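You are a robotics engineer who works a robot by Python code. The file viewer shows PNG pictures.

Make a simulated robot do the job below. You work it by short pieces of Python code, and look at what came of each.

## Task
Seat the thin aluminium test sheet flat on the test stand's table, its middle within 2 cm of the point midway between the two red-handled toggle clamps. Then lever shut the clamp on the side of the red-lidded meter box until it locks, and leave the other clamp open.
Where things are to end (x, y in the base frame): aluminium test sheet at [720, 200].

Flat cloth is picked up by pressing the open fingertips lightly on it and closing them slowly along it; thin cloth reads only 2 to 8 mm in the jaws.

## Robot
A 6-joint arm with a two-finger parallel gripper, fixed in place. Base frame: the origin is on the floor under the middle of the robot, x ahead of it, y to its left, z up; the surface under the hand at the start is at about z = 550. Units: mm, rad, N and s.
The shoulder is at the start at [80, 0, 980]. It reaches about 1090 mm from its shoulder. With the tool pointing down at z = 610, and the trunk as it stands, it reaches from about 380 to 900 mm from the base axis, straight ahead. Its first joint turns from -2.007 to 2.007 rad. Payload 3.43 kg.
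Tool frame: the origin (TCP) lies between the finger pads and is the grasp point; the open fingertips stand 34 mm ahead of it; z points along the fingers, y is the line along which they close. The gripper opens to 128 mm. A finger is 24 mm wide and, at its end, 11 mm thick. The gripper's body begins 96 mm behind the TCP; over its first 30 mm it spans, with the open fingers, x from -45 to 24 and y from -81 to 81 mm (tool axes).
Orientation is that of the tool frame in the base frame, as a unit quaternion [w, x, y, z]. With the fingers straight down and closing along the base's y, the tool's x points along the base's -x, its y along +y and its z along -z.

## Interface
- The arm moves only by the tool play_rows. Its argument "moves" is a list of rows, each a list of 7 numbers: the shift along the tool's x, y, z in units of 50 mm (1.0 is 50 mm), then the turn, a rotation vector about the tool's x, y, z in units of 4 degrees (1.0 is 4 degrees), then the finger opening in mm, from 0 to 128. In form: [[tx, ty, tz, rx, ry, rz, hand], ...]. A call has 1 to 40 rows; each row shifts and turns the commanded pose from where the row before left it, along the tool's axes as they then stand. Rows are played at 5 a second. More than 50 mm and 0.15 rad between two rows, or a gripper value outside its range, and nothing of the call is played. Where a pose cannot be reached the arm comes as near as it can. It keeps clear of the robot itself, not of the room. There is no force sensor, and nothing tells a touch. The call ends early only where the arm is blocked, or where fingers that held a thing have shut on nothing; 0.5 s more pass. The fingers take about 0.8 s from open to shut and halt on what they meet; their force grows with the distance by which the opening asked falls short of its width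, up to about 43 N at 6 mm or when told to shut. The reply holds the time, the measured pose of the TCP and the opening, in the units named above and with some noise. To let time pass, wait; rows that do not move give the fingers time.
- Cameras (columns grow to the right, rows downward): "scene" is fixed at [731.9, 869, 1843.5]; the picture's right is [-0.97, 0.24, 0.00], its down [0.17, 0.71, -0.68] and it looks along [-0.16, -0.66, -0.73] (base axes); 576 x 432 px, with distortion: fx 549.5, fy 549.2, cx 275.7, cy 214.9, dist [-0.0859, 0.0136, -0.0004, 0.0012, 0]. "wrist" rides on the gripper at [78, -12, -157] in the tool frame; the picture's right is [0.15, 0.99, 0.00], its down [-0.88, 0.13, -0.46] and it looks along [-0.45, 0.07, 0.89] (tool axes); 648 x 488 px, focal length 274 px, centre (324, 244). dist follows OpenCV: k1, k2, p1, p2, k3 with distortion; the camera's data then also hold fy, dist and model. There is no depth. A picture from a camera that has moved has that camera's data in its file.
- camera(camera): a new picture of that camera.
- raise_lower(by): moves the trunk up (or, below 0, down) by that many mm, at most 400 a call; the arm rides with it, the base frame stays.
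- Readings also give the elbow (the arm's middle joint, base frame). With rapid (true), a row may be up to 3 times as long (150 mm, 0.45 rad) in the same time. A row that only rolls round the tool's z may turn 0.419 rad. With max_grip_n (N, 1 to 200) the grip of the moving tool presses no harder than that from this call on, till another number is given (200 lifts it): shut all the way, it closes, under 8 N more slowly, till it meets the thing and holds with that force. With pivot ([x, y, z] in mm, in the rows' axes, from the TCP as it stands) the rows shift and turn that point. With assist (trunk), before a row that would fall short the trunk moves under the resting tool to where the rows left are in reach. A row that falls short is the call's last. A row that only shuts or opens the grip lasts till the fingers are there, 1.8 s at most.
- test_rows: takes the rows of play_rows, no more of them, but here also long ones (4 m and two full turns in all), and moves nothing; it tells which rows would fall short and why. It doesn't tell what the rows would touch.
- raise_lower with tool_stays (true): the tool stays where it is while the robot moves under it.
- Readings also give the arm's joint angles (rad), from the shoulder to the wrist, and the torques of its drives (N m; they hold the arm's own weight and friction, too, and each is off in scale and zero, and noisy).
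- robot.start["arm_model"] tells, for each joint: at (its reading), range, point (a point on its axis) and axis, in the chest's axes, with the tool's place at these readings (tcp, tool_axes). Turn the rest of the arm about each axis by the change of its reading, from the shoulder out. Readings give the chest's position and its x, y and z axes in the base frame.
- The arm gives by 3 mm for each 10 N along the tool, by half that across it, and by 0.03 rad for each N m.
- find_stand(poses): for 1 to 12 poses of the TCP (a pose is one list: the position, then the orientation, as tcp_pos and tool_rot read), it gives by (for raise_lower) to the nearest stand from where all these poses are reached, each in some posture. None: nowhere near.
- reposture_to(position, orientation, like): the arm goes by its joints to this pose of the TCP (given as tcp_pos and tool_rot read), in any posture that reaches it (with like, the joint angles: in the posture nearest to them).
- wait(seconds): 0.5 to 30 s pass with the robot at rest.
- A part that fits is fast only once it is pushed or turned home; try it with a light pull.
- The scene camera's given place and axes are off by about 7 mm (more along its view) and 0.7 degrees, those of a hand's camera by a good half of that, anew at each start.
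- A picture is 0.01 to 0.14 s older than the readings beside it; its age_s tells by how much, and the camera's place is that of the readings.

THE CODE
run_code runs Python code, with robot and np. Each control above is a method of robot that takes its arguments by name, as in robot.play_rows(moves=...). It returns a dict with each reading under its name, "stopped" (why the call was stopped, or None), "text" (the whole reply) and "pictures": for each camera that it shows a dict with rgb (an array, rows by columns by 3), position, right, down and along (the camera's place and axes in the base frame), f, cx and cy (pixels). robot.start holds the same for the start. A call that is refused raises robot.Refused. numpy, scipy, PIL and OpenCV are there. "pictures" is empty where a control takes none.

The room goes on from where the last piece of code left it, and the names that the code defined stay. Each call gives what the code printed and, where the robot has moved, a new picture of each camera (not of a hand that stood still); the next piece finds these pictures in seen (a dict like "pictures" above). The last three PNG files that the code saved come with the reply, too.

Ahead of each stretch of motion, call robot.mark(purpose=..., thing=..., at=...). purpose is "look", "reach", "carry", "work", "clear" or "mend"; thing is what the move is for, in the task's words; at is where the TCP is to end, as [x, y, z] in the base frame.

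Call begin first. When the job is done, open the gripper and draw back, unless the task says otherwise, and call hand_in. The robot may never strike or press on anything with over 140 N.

Request:
begin()

```text
The code runs in /workdir/runs/start0.
time: 0.0
tcp_pos: [515.9, -240.1, 1094.5]
tool_rot: [0.0, 0.0, 1.0, 0.0]
gripper_width: 128.1
joint angles: [0.504, 0.086, 0.0, 1.698, 0.0, 1.358, -0.504]
joint torques: [1.14, -14.91, -0.95, -12.83, 0.01, 0.02, -0.22]
elbow: [149.5, -38.5, 1391.6]
trunk travel left (down, up): [-495.0, 295.0]
chest position: [80.5, 0.0, 979.5]
chest axes: [[1.0, 0.0004, 0.0], [-0.0004, 1.0, 0.0], [0.0, 0.0, 1.0]]
at 0 s; pictures: scene, wrist
```

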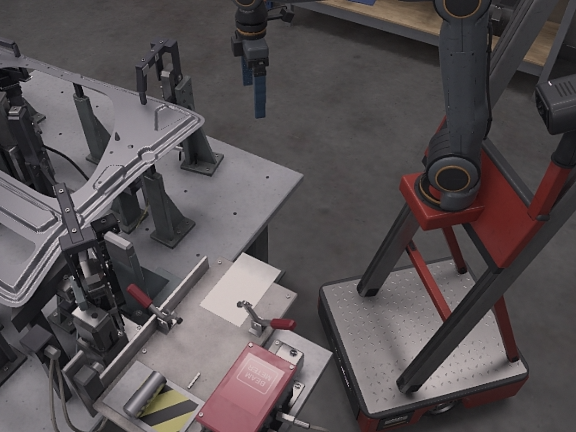

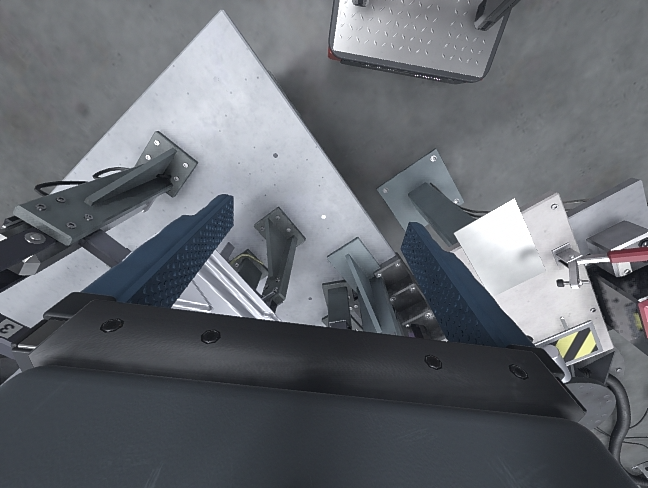

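```python
from PIL import Image
import cv2
s=robot.start
print(s.keys())
print(s['text'])
print(s['arm_model'])
for k,p in s['pictures'].items():
    print(k,{a:b for a,b in p.items() if a!='rgb'})
def crop(p,box,sc,name,grid=None):
    im=Image.fromarray(p['rgb']).crop(box)
    im=im.resize((int(im.width*sc),int(im.height*sc)),Image.BICUBIC)
    im.save(name)
S0=s['pictures']['scene'];W0=s['pictures']['wrist']
crop(S0,(80,220,360,432),4,'a.png')
crop(W0,(420,150,648,400),4,'b.png')
```

```text
dict_keys(['stopped', 'text', 'time', 'tcp_pos', 'tool_rot', 'gripper_width', 'joint angles', 'joint torques', 'elbow', 'trunk travel left (down, up)', 'chest position', 'chest axes', 'pictures', 'arm_model'])
time: 0.0
tcp_pos: [515.9, -240.1, 1094.5]
tool_rot: [0.0, 0.0, 1.0, 0.0]
gripper_width: 128.1
joint angles: [0.504, 0.086, 0.0, 1.698, 0.0, 1.358, -0.504]
joint torques: [1.14, -14.91, -0.95, -12.83, 0.01, 0.02, -0.22]
elbow: [149.5, -38.5, 1391.6]
trunk travel left (down, up): [-495.0, 295.0]
chest position: [80.5, 0.0, 979.5]
chest axes: [[1.0, 0.0004, 0.0], [-0.0004, 1.0, 0.0], [0.0, 0.0, 1.0]]
{'at': [0.50423, 0.08622, 0.0, 1.69838, 0.0, 1.35717, -0.50457], 'range': [[-1.95477, 1.95477], [-0.31416, 2.70526], [0.0, 0.0], [0.03491, 2.56563], [-2.86234, 2.86234], [-2.00713, 2.00713], [-3.00197, 3.00197]], 'point': [[0.0, 0.0, -99.9], [0.0, 0.0, 0.1], [9.5, -5.2, 125.6], [67.4, -37.2, 415.0], [190.0, -104.8, 426.6], [434.4, -239.7, 366.1], [434.4, -239.7, 296.1]], 'axis': [[0.0, 0.0, -1.0], [0.4831, 0.8756, 0.0], [0.0, 0.0, 0.0], [0.4831, 0.8756, 0.0], [0.8557, -0.4721, -0.212], [0.4831, 0.8756, -0.0001], [0.0, -0.0001, -1.0]], 'slides': [False, False, False, False, False, False, False], 'tcp': [434.4, -239.7, 115.1], 'tool_axes': [[-1.0, -0.0004, 0.0], [-0.0004, 1.0, -0.0001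], [0.0, -0.0001, -1.0]]}
scene {'position': array([ 731.9,  869. , 1843.5]), 'right': array([-0.9717,  0.2361,  0.    ]), 'down': array([ 0.1722,  0.7088, -0.684 ]), 'along': array([-0.1615, -0.6647, -0.7295]), 'f': 549.5, 'cx': 275.7, 'cy': 214.9, 'fy': 549.2, 'dist': array([-0.0859,  0.0136, -0.0004,  0.0012,  0.    ]), 'model': 'radial', 'age_s': 0.041}
wrist {'position': array([ 436.6, -251.4, 1251.4]), 'right': array([-1.472e-01,  9.891e-01,  6.000e-04]), 'down': array([0.8804, 0.1307, 0.456 ]), 'along': array([ 0.4509,  0.0677, -0.89  ]), 'f': 274.3, 'cx': 324.0, 'cy': 244.0, 'age_s': 0.027}
at 0 s; pictures: a.png, b.png
```

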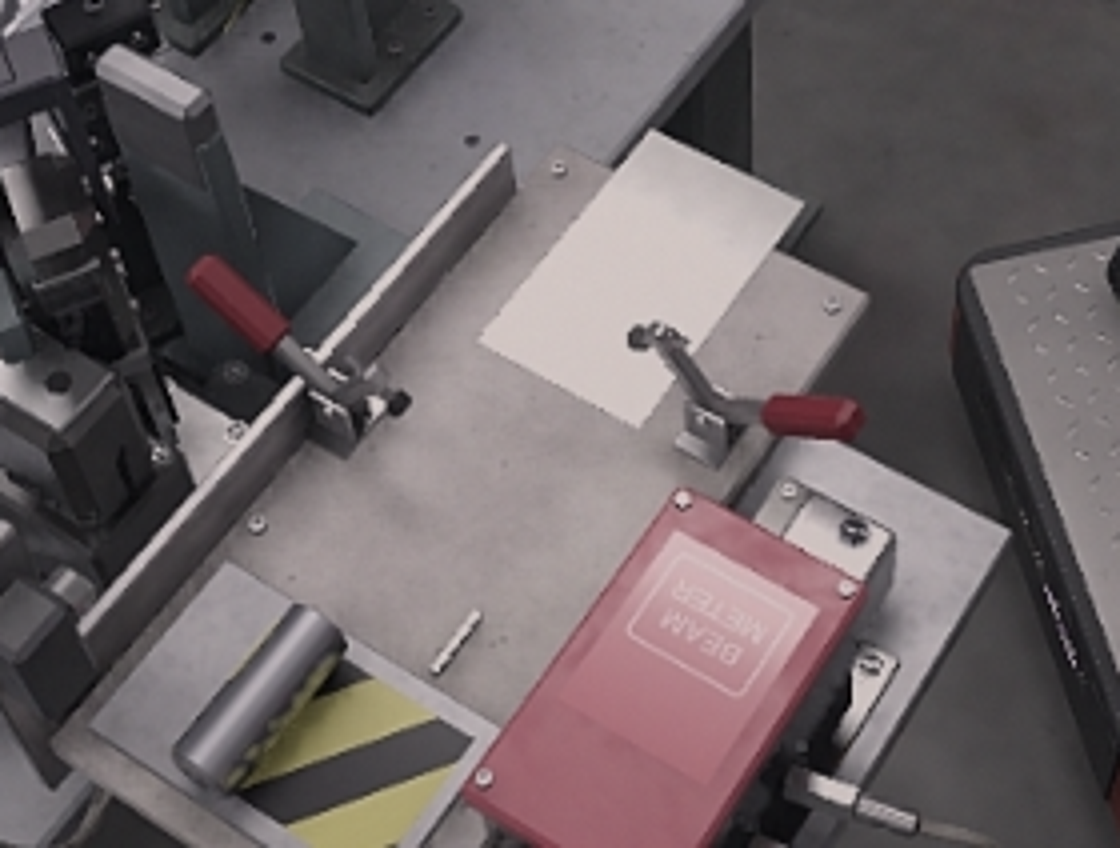

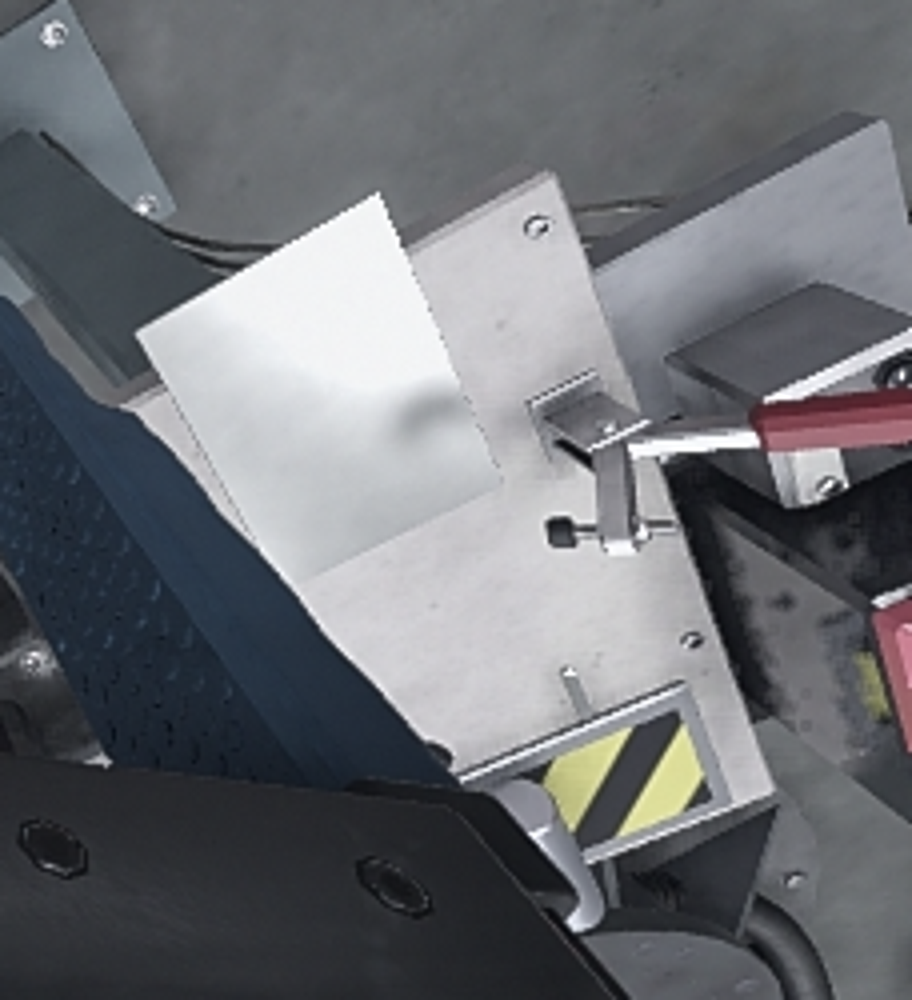

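```python
from scipy.spatial.transform import Rotation as R
np.set_printoptions(precision=1,suppress=True)
def ray(p,uv):
    K=np.array([[p['f'],0,p['cx']],[0,p.get('fy',p['f']),p['cy']],[0,0,1]])
    d=p.get('dist',None)
    x,y=cv2.undistortPoints(np.array([[uv]],float),K,None if d is None else np.array(d))[0,0]
    v=x*p['right']+y*p['down']+p['along']
    return np.array(p['position'],float),v/np.linalg.norm(v)
def proj(p,X):
    X=np.atleast_2d(np.array(X,float))-p['position']
    c=np.stack([X@p['right'],X@p['down'],X@p['along']],1)
    K=np.array([[p['f'],0,p['cx']],[0,p.get('fy',p['f']),p['cy']],[0,0,1]])
    d=p.get('dist',np.zeros(5))
    return cv2.projectPoints(c,np.zeros(3),np.zeros(3),K,np.array(d))[0][:,0]
def tri(*obs):
    A=np.zeros((3,3));b=np.zeros(3);rs=[]
    for p,uv in obs:
        o,v=ray(p,uv);M=np.eye(3)-np.outer(v,v);A+=M;b+=M@o;rs.append((o,M))
    X=np.linalg.solve(A,b)
    return X,[round(float(np.linalg.norm(M@(X-o))),1) for o,M in rs]
def onz(p,uv,z):
    o,v=ray(p,uv);return o+v*(z-o[2])/v[2]
def cp(box,sc,u,v): return (box[0]+(u+.5)/sc-.5,box[1]+(v+.5)/sc-.5)
a=lambda u,v:cp((80,220),4,u,v)
b=lambda u,v:cp((420,150),4,u,v)
pts={'A':((652,128),(135,333)),'B':((804,203),(381,193)),'C':((638,427),(502,484)),'D':((480,342),(300,583)),
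'tcorner':((868,295),(554,174)),'screw':((832,305),(537,228)),'pad':((638,338),(560,532)),'hbase':((765,413),(757,425)),'plate':((1009,530),(886,122)),'pivot':((703,420),(609,429)),'armtip':((658,328),(621,545))}
for k,(u,w) in pts.items(): print(k,*tri((S0,a(*u)),(W0,b(*w))))
crop(S0,(220,285,310,350),12,'a.png')
crop(S0,(115,275,205,345),12,'b.png')
crop(W0,(540,225,648,300),10,'c.png')
```

```text
A [609.2  14.6 795.1] [1.1, 1.1]
B [531.3  94.2 796.3] [0.3, 0.3]
C [659.7 222.  795.9] [2.0, 2.0]
D [733.7 148.2 797. ] [0.9, 0.9]
tcorner [512.  165.8 793.8] [0.7, 0.7]
screw [534.8 169.2 796.3] [1.1, 1.1]
pad [652.4 202.1 851.7] [1.4, 1.4]
hbase [594.  261.3 846.2] [0.8, 0.8]
plate [472.8 318.9 770.7] [0.4, 0.4]
pivot [621.1 237.7 812.1] [2.8, 2.8]
armtip [643.5 210.4 870.3] [2.6, 2.6]
at 0 s; pictures: a.png, b.png, c.png
```

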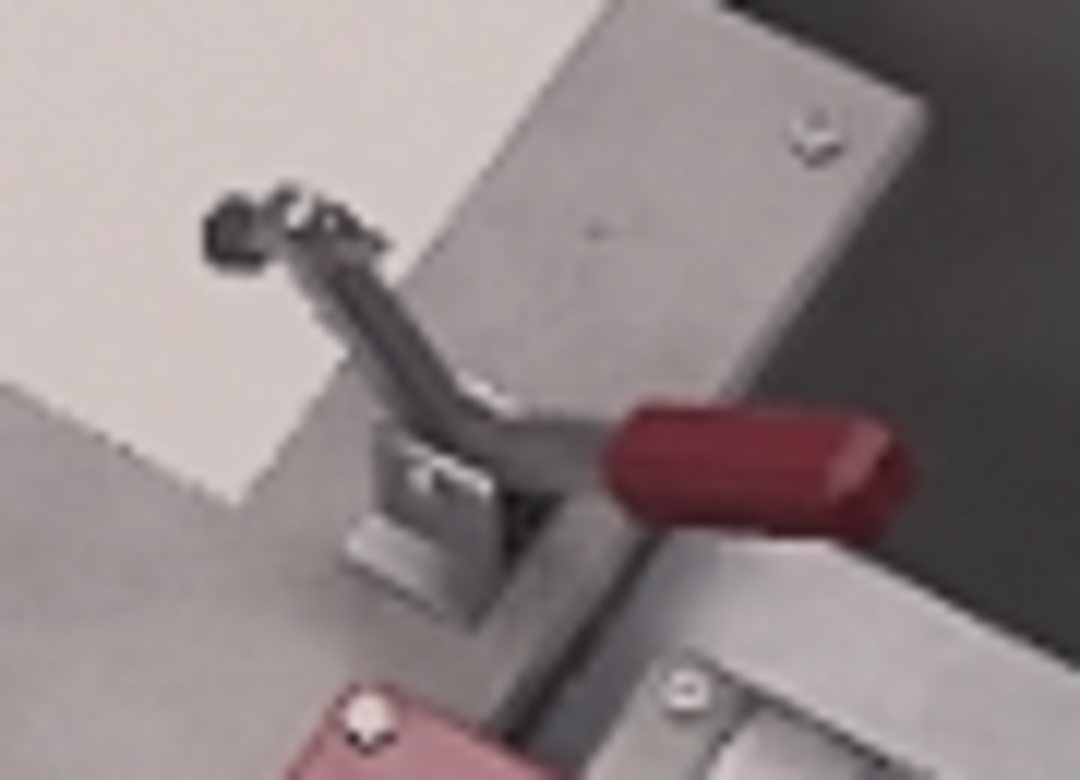

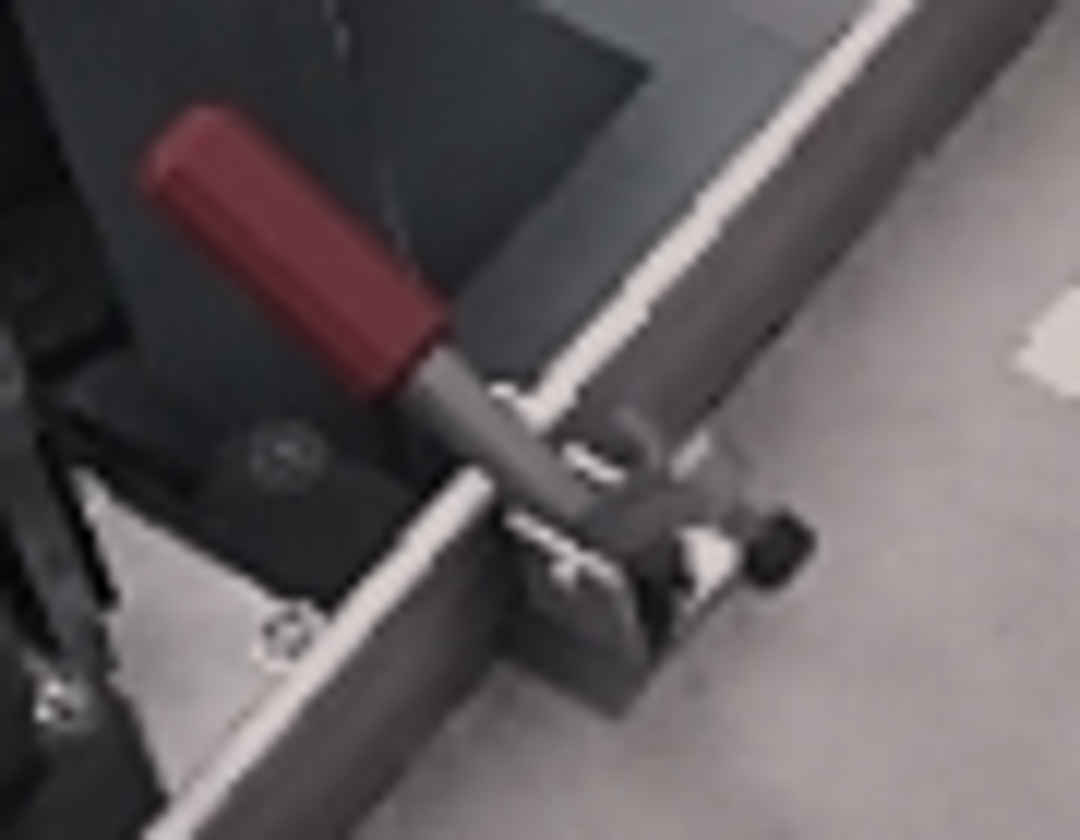

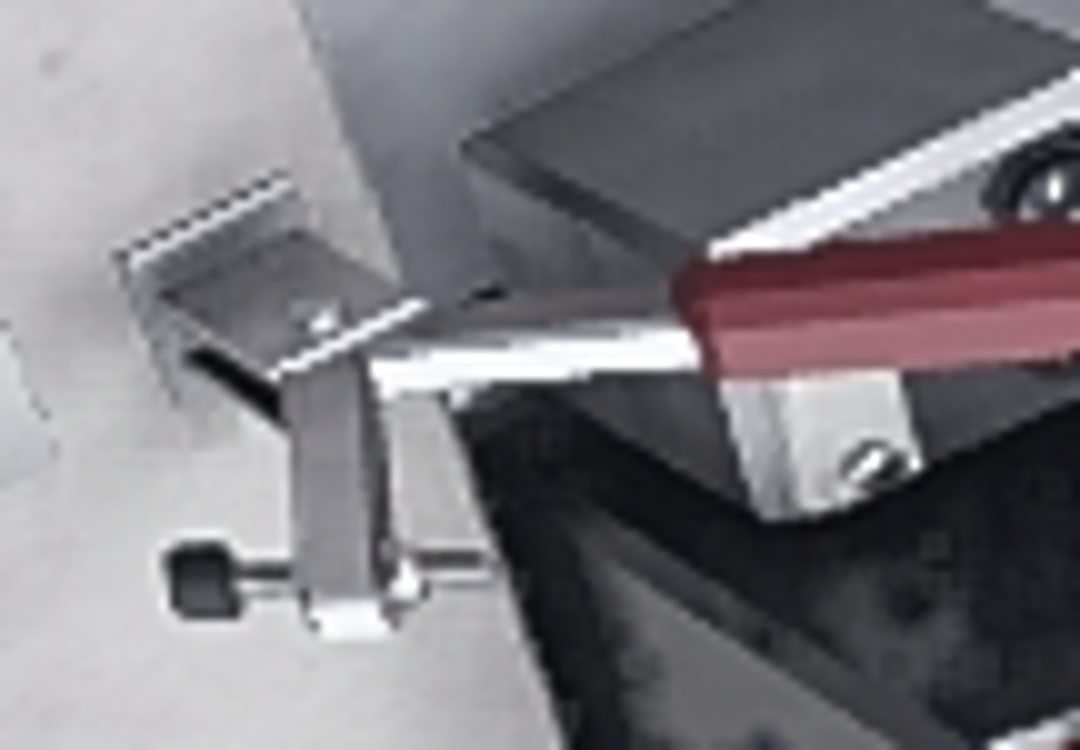

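```python
def top(p,z,x0,x1,y0,y1,sc,name,step=50,extra=[]):
    # picture: up=+x, left=+y
    xs=np.arange(x1,x0,-1/sc);ys=np.arange(y1,y0,-1/sc)
    Y,X=np.meshgrid(ys,xs)
    uv=proj(p,np.stack([X.ravel(),Y.ravel(),np.full(X.size,z)],1)).reshape(*X.shape,2).astype(np.float32)
    im=cv2.remap(p['rgb'],uv[...,0],uv[...,1],cv2.INTER_CUBIC).copy()
    ov=im.copy()
    for x in range(int(np.ceil(x0/step))*step,int(x1),step):
        r=int((x1-x)*sc);cv2.line(ov,(0,r),(im.shape[1],r),(0,255,255),1);cv2.putText(im,f'x{x}',(2,r-2),0,0.45,(255,255,0),1);cv2.putText(ov,f'x{x}',(2,r-2),0,0.45,(255,255,0),1)
    for y in range(int(np.ceil(y0/step))*step,int(y1),step):
        c=int((y1-y)*sc);cv2.line(ov,(c,0),(c,im.shape[0]),(0,255,255),1);cv2.putText(im,f'y{y}',(c+2,12),0,0.45,(255,255,0),1);cv2.putText(ov,f'y{y}',(c+2,12),0,0.45,(255,255,0),1)
    im=cv2.addWeighted(im,0.7,ov,0.3,0)
    for e in extra: cv2.drawMarker(im,(int((y1-e[1])*sc),int((x1-e[0])*sc)),(255,0,0),cv2.MARKER_CROSS,14,1)
    Image.fromarray(im).save(name)
top(S0,795,420,1000,-80,520,1.8,'a.png',extra=[(720,200)])
top(W0,795,420,1000,-80,520,1.8,'b.png',extra=[(720,200)])
crop(S0,(0,0,576,432),2.2,'c.png')
```

```text
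at 0 s; pictures: a.png, b.png, c.png
```

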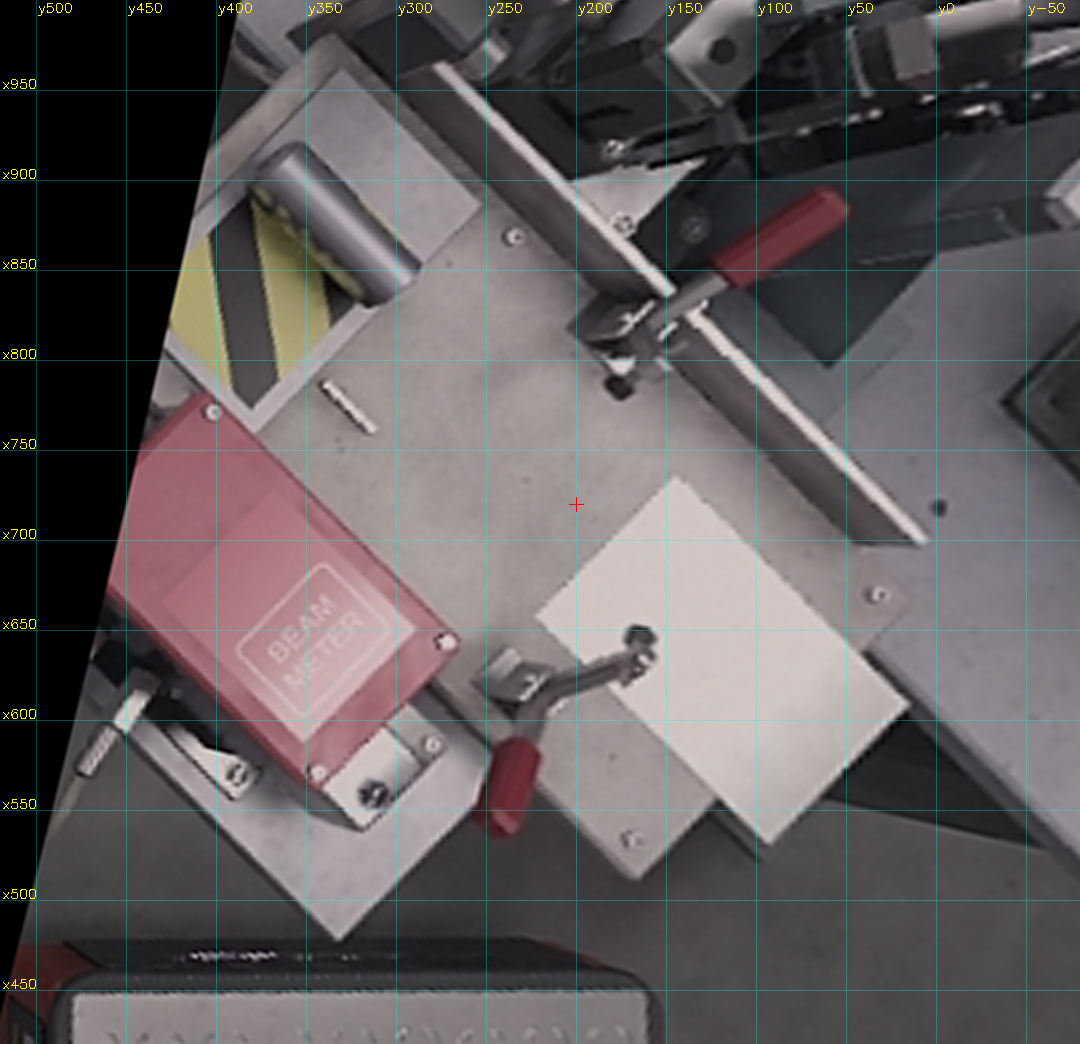

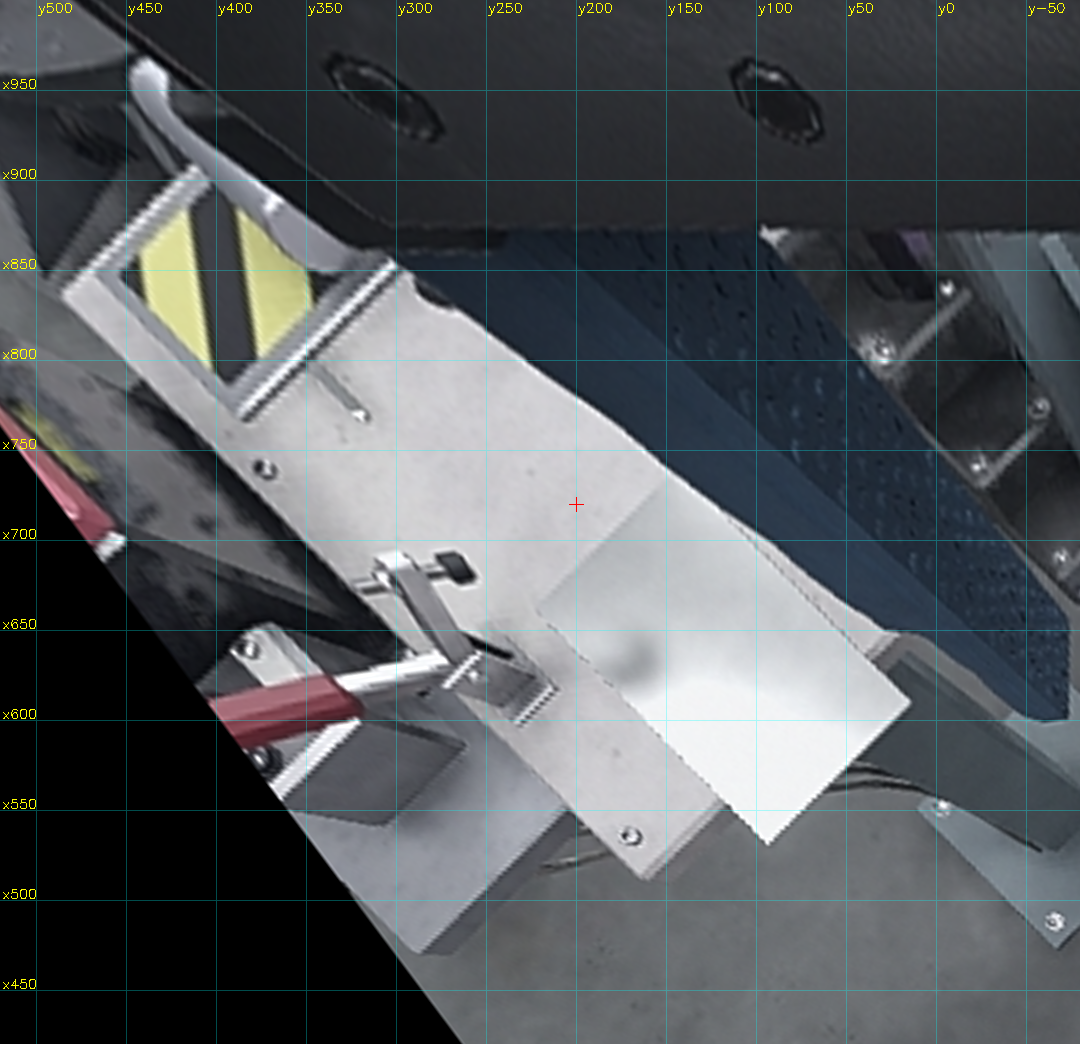

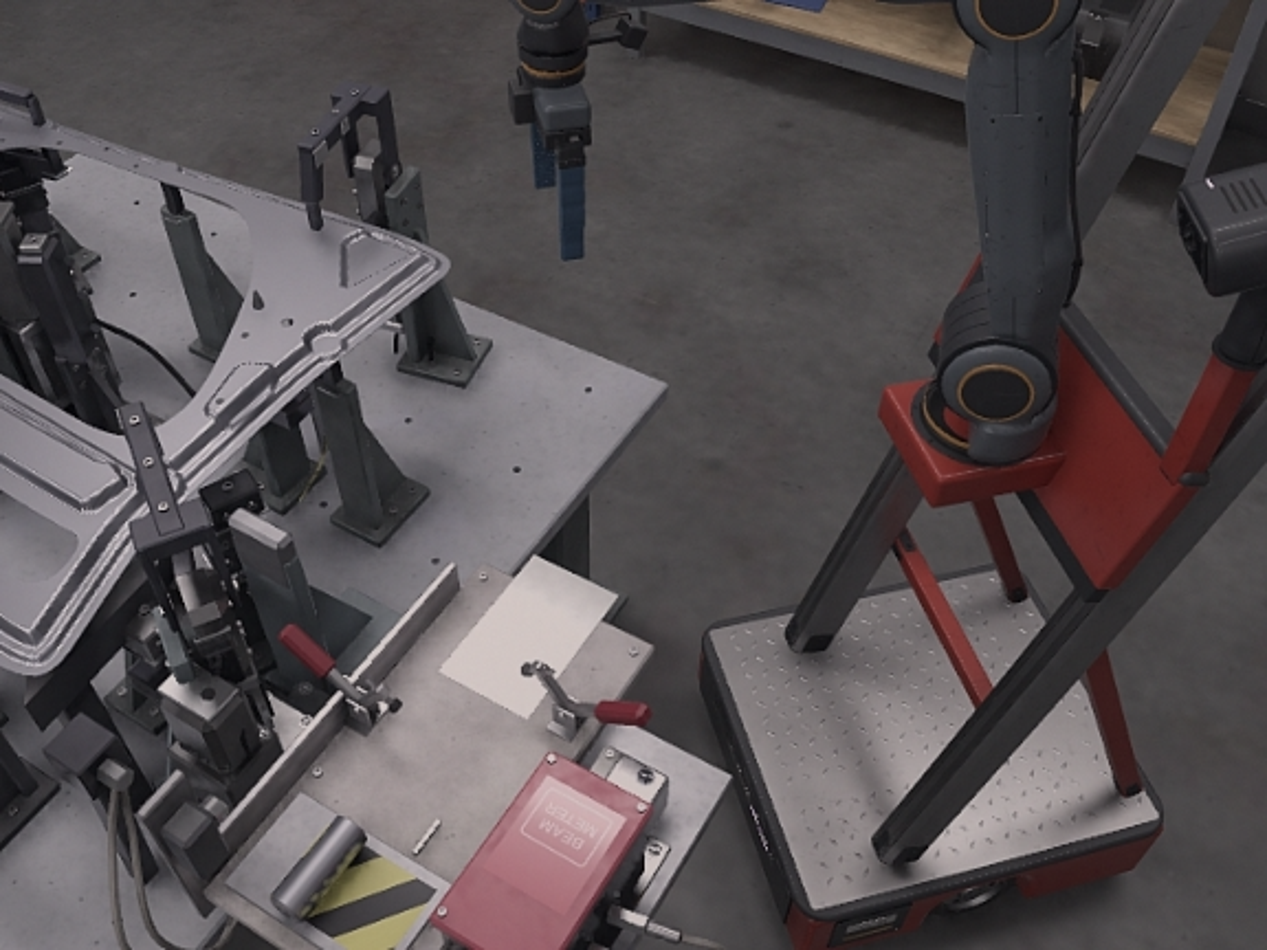

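```python
def q2R(q): return R.from_quat([q[1],q[2],q[3],q[0]])
def R2q(r): x,y,z,w=r.as_quat(); return [w,x,y,z]
cmd={'p':np.array(s['tcp_pos'],float),'R':q2R(s['tool_rot']),'g':128.}
def rows_for(poses,c=None):
    c=c or cmd
    p,r=c['p'],c['R'];rows=[]
    for P,Q,g in poses:
        rows.append([*(r.inv().apply(P-p)/50),*((r.inv()*Q).as_rotvec()/np.radians(4)),float(g)])
        p,r=P,Q
    return [[float(x) for x in row] for row in rows]
def line(P,Q,g,n,c=None,ease=True):
    c=c or cmd;P=np.array(P,float);rv=(c['R'].inv()*Q).as_rotvec();out=[]
    for i in range(1,n+1):
        t=i/n
        if ease: t=0.5-0.5*np.cos(np.pi*t)
        out.append((c['p']+(P-c['p'])*t,c['R']*R.from_rotvec(rv*t),g))
    return out
log=[]
def play(poses,**k):
    r=robot.play_rows(moves=rows_for(poses),**k)
    cmd.update(p=np.array(poses[-1][0]),R=poses[-1][1],g=poses[-1][2])
    log.append((dict(cmd),r))
    print('stopped',r['stopped'],'| cmd',cmd['p'],'| meas',r['tcp_pos'],'| roterr',np.round((cmd['R'].inv()*q2R(r['tool_rot'])).as_rotvec()*1000),'| g',r['gripper_width'],'| tq',r['joint torques'])
    return r
th=np.radians(44.5)
U=np.array([np.cos(th),np.sin(th),0]);V=np.array([-np.sin(th),np.cos(th),0]);Z=np.array([0,0,1.])
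T=np.array([720,200,0.])
uvz=lambda X:np.array([(X-T)@U,(X-T)@V,X[2]])
W=lambda u,v,z:T+u*U+v*V+z*Z
Rd=R.from_matrix(np.stack([V,U,-Z],1))
X,e=tri((S0,a(680,487)),(W0,b(873,606)));print('box corner',X,e,uvz(X))
for k,(u_,w_) in pts.items(): print(k,uvz(tri((S0,a(*u_)),(W0,b(*w_)))[0]))
P1=np.array([633.5,120,930])
ps=line(P1,Rd,56,15)
c1=dict(p=P1,R=Rd)
ps2=ps+[(np.array([633.5,120,828]),Rd,56),(np.array([720,200,828]),Rd,56)]
print(robot.test_rows(moves=rows_for(ps2))['text'])
print(np.abs(np.array(rows_for(ps))).max(0))
```

```text
box corner [651.2 315.7 884.3] [0.7, 0.7] [ 32.  130.7 884.3]
A [-209.   -54.6  795.1]
B [-208.7   56.9  796.3]
C [-27.6  57.9 795.9]
D [-26.5 -46.6 797. ]
tcorner [-172.3  121.4  793.8]
screw [-153.7  107.8  796.3]
pad [-46.8  48.9 851.7]
hbase [-46.9 132.  846.2]
plate [-93.  258.1 770.7]
pivot [-44.1  96.2 812.1]
armtip [-47.3  61.  870.3]
every row is in reach
[ 0.2  0.8  0.3  0.   0.   1.2 56. ]
at 0 s; pictures: scene, wrist
```

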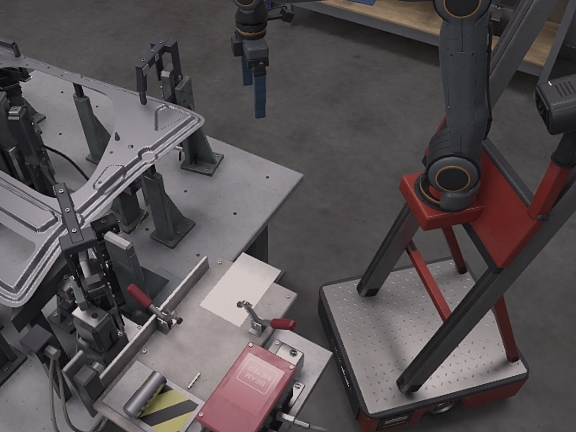

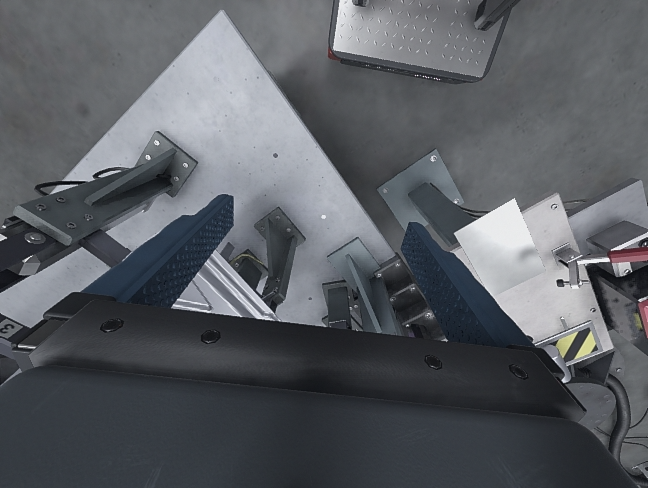

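```python
robot.mark(purpose="reach",thing="aluminium test sheet",at=[633.5,120,829])
r=play(ps)
print(r['text'])
```

```text
stopped None | cmd [633.5 120.  930. ] | meas [632.8, 119.4, 929.7] | roterr [-2. -4. -4.] | g 55.9 | tq [1.76, -20.92, -0.97, -11.2, 0.1, -0.1, -0.26]
time: 3.5
tcp_pos: [632.8, 119.4, 929.7]
tool_rot: [0.002, 0.385, 0.923, 0.0]
gripper_width: 55.9
joint angles: [-0.215, 0.349, 0.0, 1.759, -0.002, 1.031, 1.007]
joint torques: [1.76, -20.92, -0.97, -11.2, 0.1, -0.1, -0.26]
elbow: [259.2, 36.9, 1360.7]
joints allow a turn about the tool's z of: [1.92, -4.014]
trunk travel left (down, up): [-495.0, 295.0]
chest position: [80.5, 0.0, 979.5]
chest axes: [[1.0, 0.0, 0.0], [0.0, 1.0, 0.0], [0.0, 0.0, 1.0]]
at 4 s; pictures: scene, wrist
```

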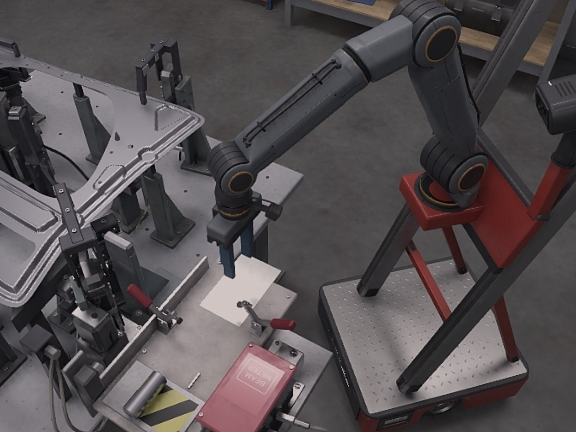

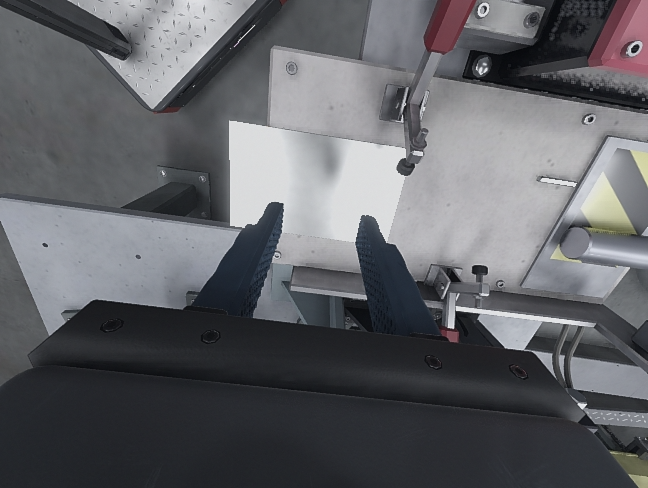

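```python
S1=seen['scene'];W1=seen['wrist']
print({k:v for k,v in W1.items() if k!='rgb'})
crop(W1,(215,30,445,280),4,'a.png')
crop(W1,(360,0,500,190),6,'b.png')
crop(W1,(380,210,540,350),6,'c.png')
```

```text
{'position': array([ 568.6,  168.2, 1086.2]), 'right': array([0.6, 0.8, 0. ]), 'down': array([ 0.7, -0.5,  0.5]), 'along': array([ 0.4, -0.3, -0.9]), 'f': 274.3, 'cx': 324.0, 'cy': 244.0, 'age_s': 0.052}
at 4 s; pictures: a.png, b.png, c.png
```

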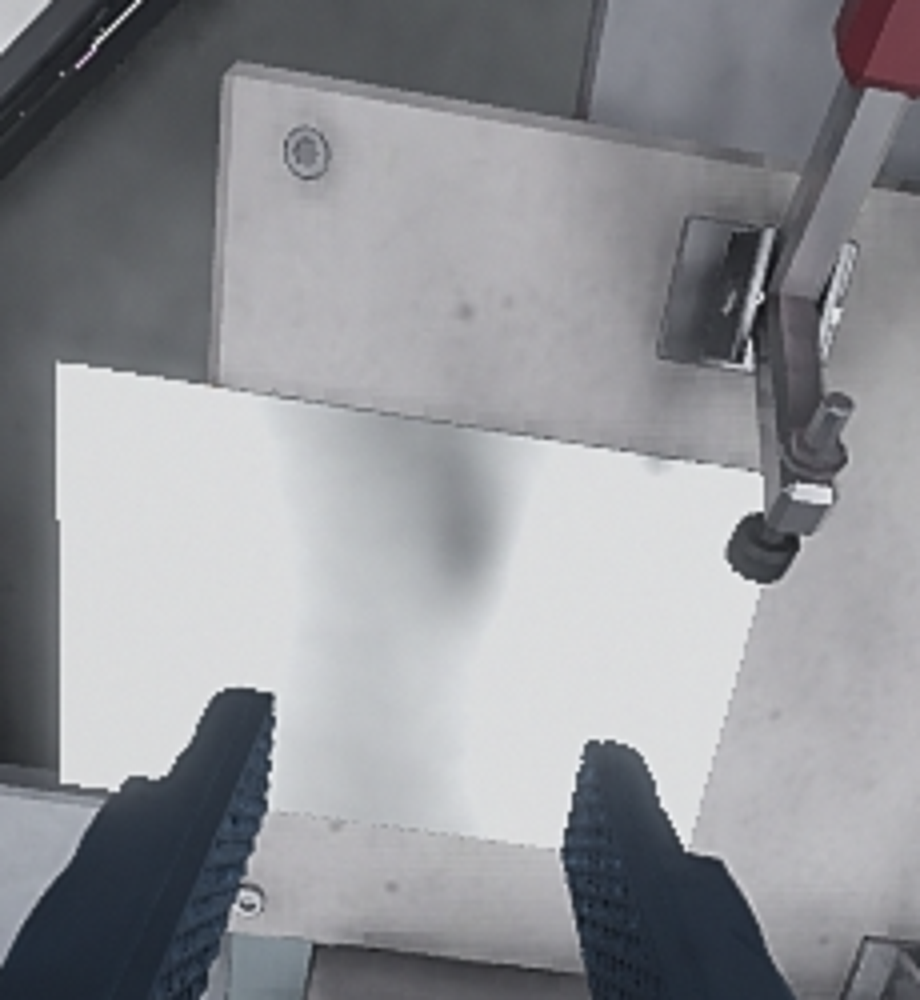

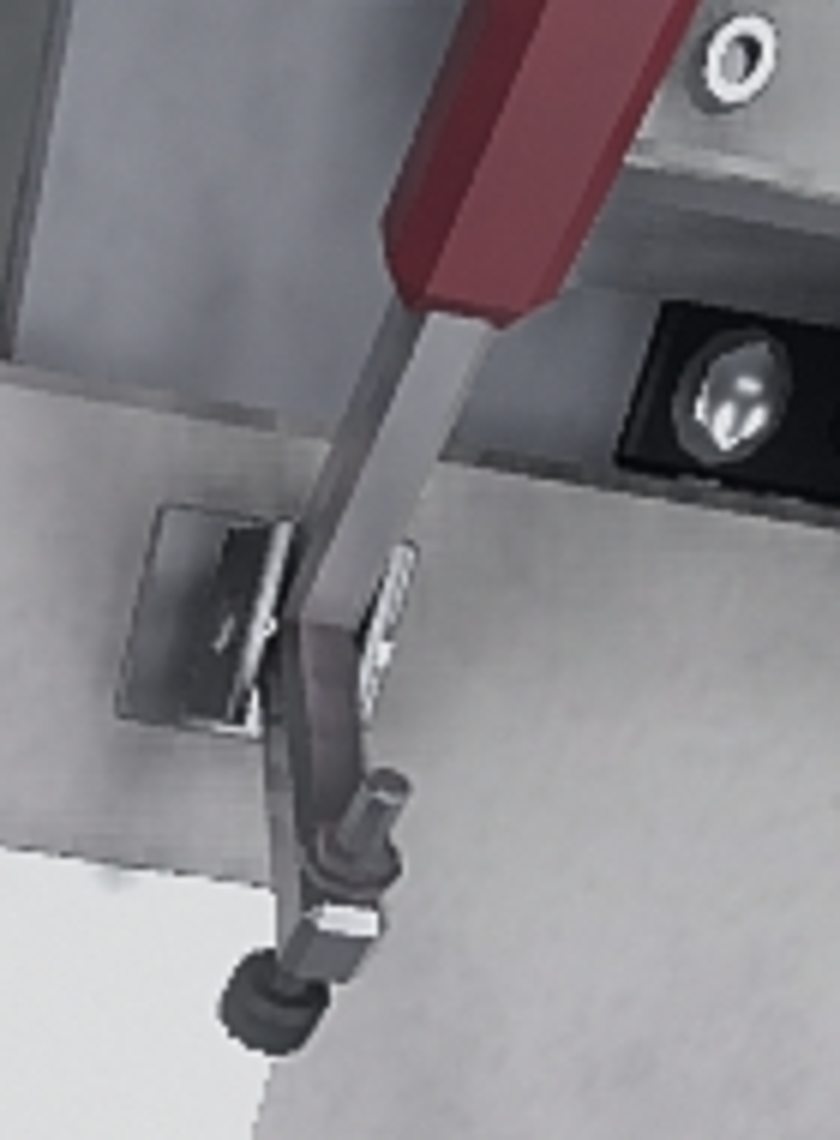

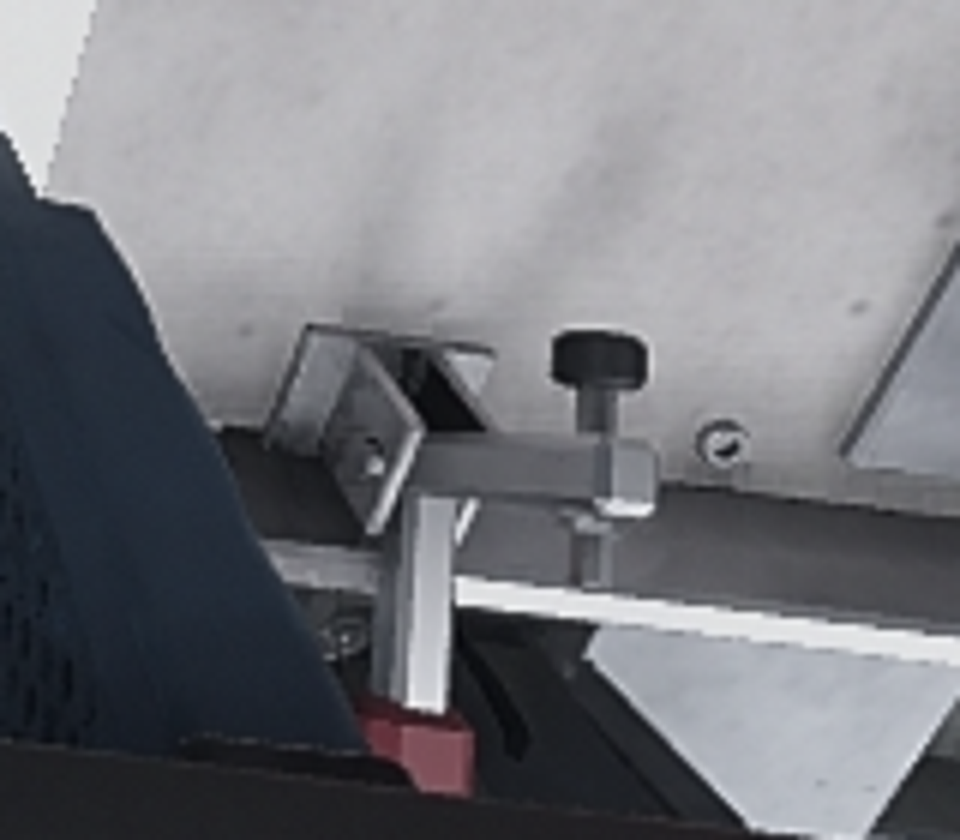

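```python
a1=lambda u,v:cp((215,30),4,u,v); b1=lambda u,v:cp((360,0),6,u,v); c1_=lambda u,v:cp((380,210),6,u,v)
sa=lambda u,v:cp((220,285),12,u,v); sb=lambda u,v:cp((115,275),12,u,v); wc=lambda u,v:cp((540,225),10,u,v)
obs={
'A':[(S0,a(652,128)),(W0,b(135,333)),(W1,a1(60,783))],
'B':[(S0,a(804,203)),(W0,b(381,193)),(W1,a1(56,361))],
'D':[(S0,a(480,342)),(W1,a1(687,866))],
'screw':[(S0,sa(815,135)),(W0,b(537,228)),(W1,a1(306,152))],
'screw2':[(S0,a(559,168)),(W1,a1(248,901))],
'screw3':[(S0,a(257,523)),(W1,c1_(722,444))],
'screw4':[(W0,b(692,640)),(W1,(589,119))],
'pad':[(S0,sa(238,232)),(W0,wc(203,580)),(W1,b1(273,1003))],
'armtip':[(S0,sa(292,205)),(W0,wc(350,618)),(W1,b1(345,920))],
'bolttop':[(S0,sa(382,245)),(W0,wc(490,562)),(W1,b1(386,783))],
'hbase':[(S0,sa(625,465)),(W0,wc(700,325)),(W1,b1(470,265))],
'pin-':[(W0,wc(322,322)),(W1,b1(222,637))],
'plate_in':[(W0,wc(125,265)),(W1,b1(118,714))],
'plate_out':[(W0,wc(288,182)),(W1,b1(162,507))],
'fpad':[(S0,sb(778,548)),(W1,c1_(600,360))],
'fplate':[(S0,sb(620,714)),(W1,c1_(495,352))],
}
for k,o in obs.items():
    X,e=tri(*o);msg=f'{k:10s} {uvz(X)} {e}'
    w=[x for x in o if x[0] is not S0]
    if len(w)==2 and len(o)==3:
        X,e=tri(*w);msg+=f'   wrist only {uvz(X)} {e}'
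    print(msg)
for k,uv in dict(fp1=c1_(308,326),fp2=c1_(495,352),fp3=c1_(264,442),e1=b1(0,375),e2=b1(840,522),n1=b1(118,714),n2=b1(162,507)).items(): print(k,uvz(onz(W1,uv,797)))
```

```text
A          [-212.6  -55.   797.6] [4.3, 2.4, 5.2]   wrist only [-215.3  -55.2  803.3] [2.0, 2.0]
B          [-212.5   55.9  798.4] [4.4, 1.8, 5.3]   wrist only [-215.4   54.8  805.1] [1.3, 1.3]
D          [-31.3 -56.  787.9] [3.7, 3.7]
screw      [-157.7  106.6  797.3] [3.7, 3.1, 5.3]   wrist only [-161.2  104.   805.6] [1.9, 1.9]
screw2     [-163.7  -94.6  779.8] [2.3, 2.3]
screw3     [127.7 -86.  791.2] [3.6, 3.6]
screw4     [118.8 105.8 804.8] [1.8, 1.8]
pad        [-50.9  47.5 851.1] [3.0, 3.7, 4.5]   wrist only [-56.8  46.  859.5] [1.9, 1.9]
armtip     [-50.3  59.9 869.1] [2.7, 5.0, 4.4]   wrist only [-55.   58.1 875.7] [3.7, 3.7]
bolttop    [-51.1  78.5 871.3] [3.2, 4.1, 4.6]   wrist only [-58.   75.6 880.9] [1.8, 1.8]
hbase      [-49.6 132.5 845.8] [2.5, 3.9, 5.1]   wrist only [-57.4 128.5 856.7] [2.2, 2.2]
pin-       [-69.8  88.9 833.4] [1.5, 1.5]
plate_in   [-76.3  76.3 807.3] [2.1, 2.1]
plate_out  [-77.1 104.4 808.2] [1.8, 1.8]
fpad       [ 50.5 -40.1 846.8] [3.4, 3.4]
fplate     [ 70.2 -71.  791. ] [3.7, 3.7]
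fp1 [ 26.8 -71.6 797. ]
fp2 [ 67.2 -71.9 797. ]
fp3 [  26.9 -100.9  797. ]
e1 [-103.6  119.7  797. ]
e2 [ 27.1 120.4 797. ]
n1 [-75.5  77.9 797. ]
n2 [-75.8 106.9 797. ]
at 4 s; pictures: none, as the robot has not moved
```

```python
def multi(items,name):
    ims=[Image.fromarray(p['rgb']).crop(box).resize((int((box[2]-box[0])*sc),int((box[3]-box[1])*sc)),Image.BICUBIC) for p,box,sc in items]
    out=Image.new('RGB',(sum(i.width for i in ims),max(i.height for i in ims)));x=0
    for i in ims: out.paste(i,(x,0));x+=i.width
    out.save(name)
multi([(W0,(210,185,240,225),10),(W0,(398,210,428,250),10),(W1,(260,192,290,232),10),(W1,(352,205,382,245),10)],'a.png')
multi([(S0,(230,60,280,130),10),(S1,(210,225,260,295),10)],'b.png')
```

```text
at 4 s; pictures: a.png, b.png
```

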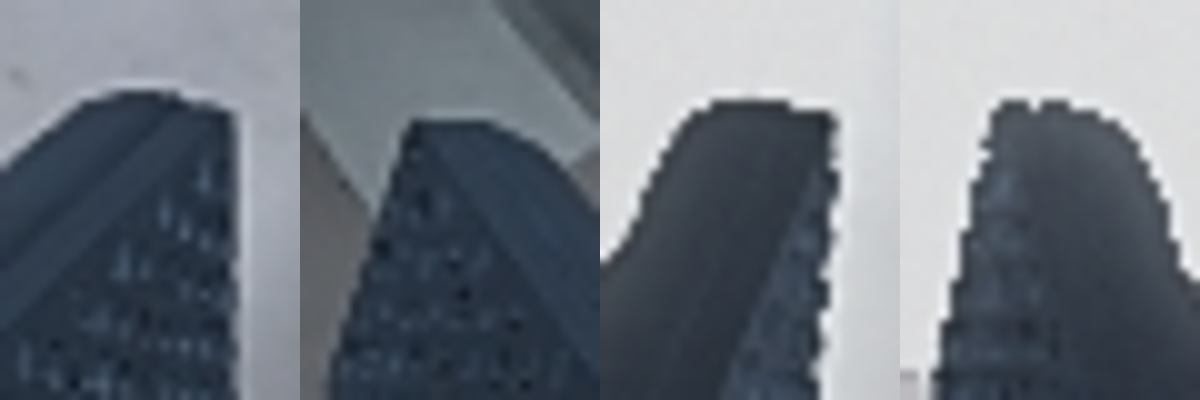

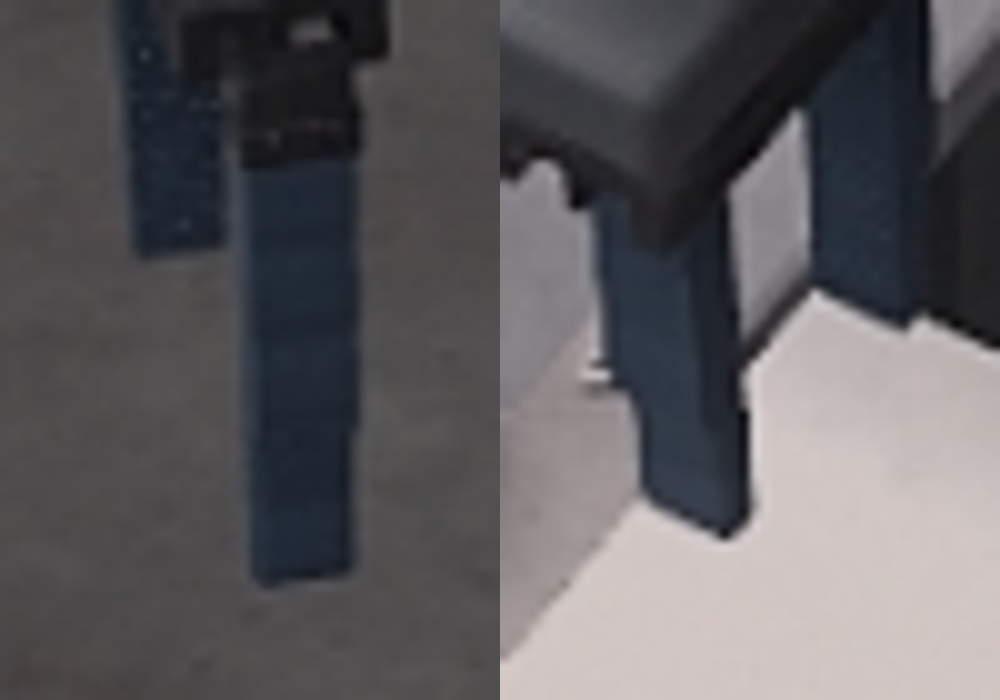

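```python
from scipy.optimize import least_squares
def pose(r): return np.array(r['tcp_pos'],float),q2R(r['tool_rot'])
T0=pose(s);T1=pose(log[0][1])
tw=lambda Tp,x:Tp[0]+Tp[1].apply(x)
known=[(W0,cp((210,185),10,236,112),tw(T0,[12,-64,34])),(W0,cp((398,210),10,112,121),tw(T0,[12,64,34])),
(W1,cp((260,192),10,236,114),tw(T1,[12,-28,34])),(W1,cp((352,205),10,97,102),tw(T1,[12,28,34])),
(S0,cp((230,60),10,135,258),tw(T0,[-12,-64,34])),(S0,cp((230,60),10,227,246),tw(T0,[12,-64,34])),
(S0,cp((230,60),10,306,580),tw(T0,[0,73,34])),
(S1,cp((210,225),10,315,290),tw(T1,[-12,-28,34])),(S1,cp((210,225),10,405,333),tw(T1,[12,-28,34])),
(S1,cp((210,225),10,185,520),tw(T1,[0,37,34]))]
for p,uv,X in known: print(np.array(uv)-proj(p,X)[0])
def adj(p,x):
    d=x[:6] if 'dist' in p else x[6:12]
    M=np.stack([p['right'],p['down'],p['along']],1)
    M2=M@R.from_rotvec(d[3:]).as_matrix()
    q=dict(p);q.update(position=p['position']+M@d[:3],right=M2[:,0],down=M2[:,1],along=M2[:,2]);return q
flat={'A':0,'B':0,'D':0,'screw':0.5,'screw2':0.5,'screw3':0.5,'screw4':0.5}
obs['ftab']=[(S0,(303.5,175)),(W0,(222,10)),(W1,(-1,195))][:2]
obs['hole1']=[(S0,(234.6,213)),(W0,(275,155.5))]
def ba():
    keys=list(obs)
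    x0=np.concatenate([np.zeros(12),[797.]]+[tri(*obs[k])[0] for k in keys])
    def res(x):
        o=list(x[:12]/np.array([5,5,8,.008,.008,.008,2.5,2.5,4,.005,.005,.005]))
        cache={}
        def A(p):
            if id(p) not in cache: cache[id(p)]=adj(p,x)
            return cache[id(p)]
        for i,k in enumerate(keys):
            X=x[13+3*i:16+3*i]
            for p,uv in obs[k]: o+=list((proj(A(p),X)[0]-uv)/(0.5 if k in flat and k!='D' else 1.0))
            if k in flat:o.append((X[2]-x[12]-flat[k])/0.7)
        for p,uv,X in known:o+=list((proj(A(p),X)[0]-uv)/0.7)
        return np.array(o)
    sol=least_squares(res,x0,loss='soft_l1',x_scale='jac')
    C=np.linalg.inv(sol.jac.T@sol.jac)
    x=sol.x
    print('cost',sol.cost,'scene',x[:3],x[3:6]*1000,'wrist',x[6:9],x[9:12]*1000,'z',x[12],'+-',C[12,12]**.5)
    for i,k in enumerate(keys):
        X=x[13+3*i:16+3*i];print(k,uvz(X),[round(float(np.linalg.norm(proj(adj(p,x),X)[0]-uv)),1) for p,uv in obs[k]])
    return x
cal=ba()
```

```text
[-4.2  0.1]
[-1.4  1.6]
[-4.2 -0.1]
[-1.7  1.1]
[-1.6  1.2]
[-1.7  1.2]
[-0.9  2.5]
[-0.5  3.8]
[-0.4  3.7]
[-1.2  4.8]
cost 11.7983750955391 scene [-0.5 -7.2 13. ] [-0.4  1.7  2.6] wrist [ 2.2 -0.7  3.1] [ 0.8 -0.3 -7.1] z 800.3211358898297 +- 1.3362680959532316
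A [-214.3  -54.4  800.3] [0.4, 0.2, 0.2]
B [-215.    55.   800.6] [0.3, 0.6, 0.2]
D [-34.2 -51.7 800.4] [0.8, 0.4]
screw [-161.1  105.3  800.7] [0.1, 0.3, 0.2]
screw2 [-159.1  -83.8  800.9] [0.4, 0.1]
screw3 [119.9 -81.4 800.6] [0.2, 0.2]
screw4 [118.3 108.2 800.9] [0.1, 0.1]
pad [-56.1  47.5 855.6] [0.1, 0.1, 0.0]
armtip [-55.3  60.6 872. ] [0.8, 1.8, 0.8]
bolttop [-56.8  77.3 875.9] [0.7, 0.4, 0.3]
hbase [-55.8 131.1 849.9] [1.0, 0.4, 0.4]
pin- [-69.   90.3 828.8] [0.4, 0.2]
plate_in [-75.7  77.9 802.4] [0.3, 0.1]
plate_out [-76.3 106.1 803. ] [0.0, 0.0]
fpad [ 44.3 -36.5 855.7] [0.2, 0.1]
fplate [ 63.9 -66.6 801.3] [0.2, 0.1]
ftab [-770.9 -191.3  551.3] [0.3, 0.2]
hole1 [-495.9 -286.7  555.2] [0.4, 0.3]
at 4 s; pictures: none, as the robot has not moved
```

```python
P=W(-122,1.5,832.5)
robot.mark(purpose="reach",thing="aluminium test sheet",at=list(P))
r=play(line(P,Rd,56,9))
print(r['text'])
```

```text
stopped None | cmd [631.9 115.6 832.5] | meas [630.3, 115.1, 836.1] | roterr [-2. -4. -4.] | g 55.8 | tq [0.96, -18.89, -1.06, -8.55, 0.07, 0.02, -0.24]
time: 5.7
tcp_pos: [630.3, 115.1, 836.1]
tool_rot: [0.002, 0.385, 0.923, 0.0]
gripper_width: 55.8
joint angles: [-0.208, 0.459, 0.0, 1.847, -0.002, 0.834, 1.0]
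joint torques: [0.96, -18.89, -1.06, -8.55, 0.07, 0.02, -0.24]
elbow: [298.1, 45.3, 1339.2]
joints allow a turn about the tool's z of: [1.92, -4.014]
trunk travel left (down, up): [-495.0, 295.0]
chest position: [80.4, 0.0, 979.6]
chest axes: [[1.0, 0.0, 0.0001], [0.0, 1.0, 0.0], [-0.0001, 0.0, 1.0]]
at 6 s; pictures: scene, wrist
```

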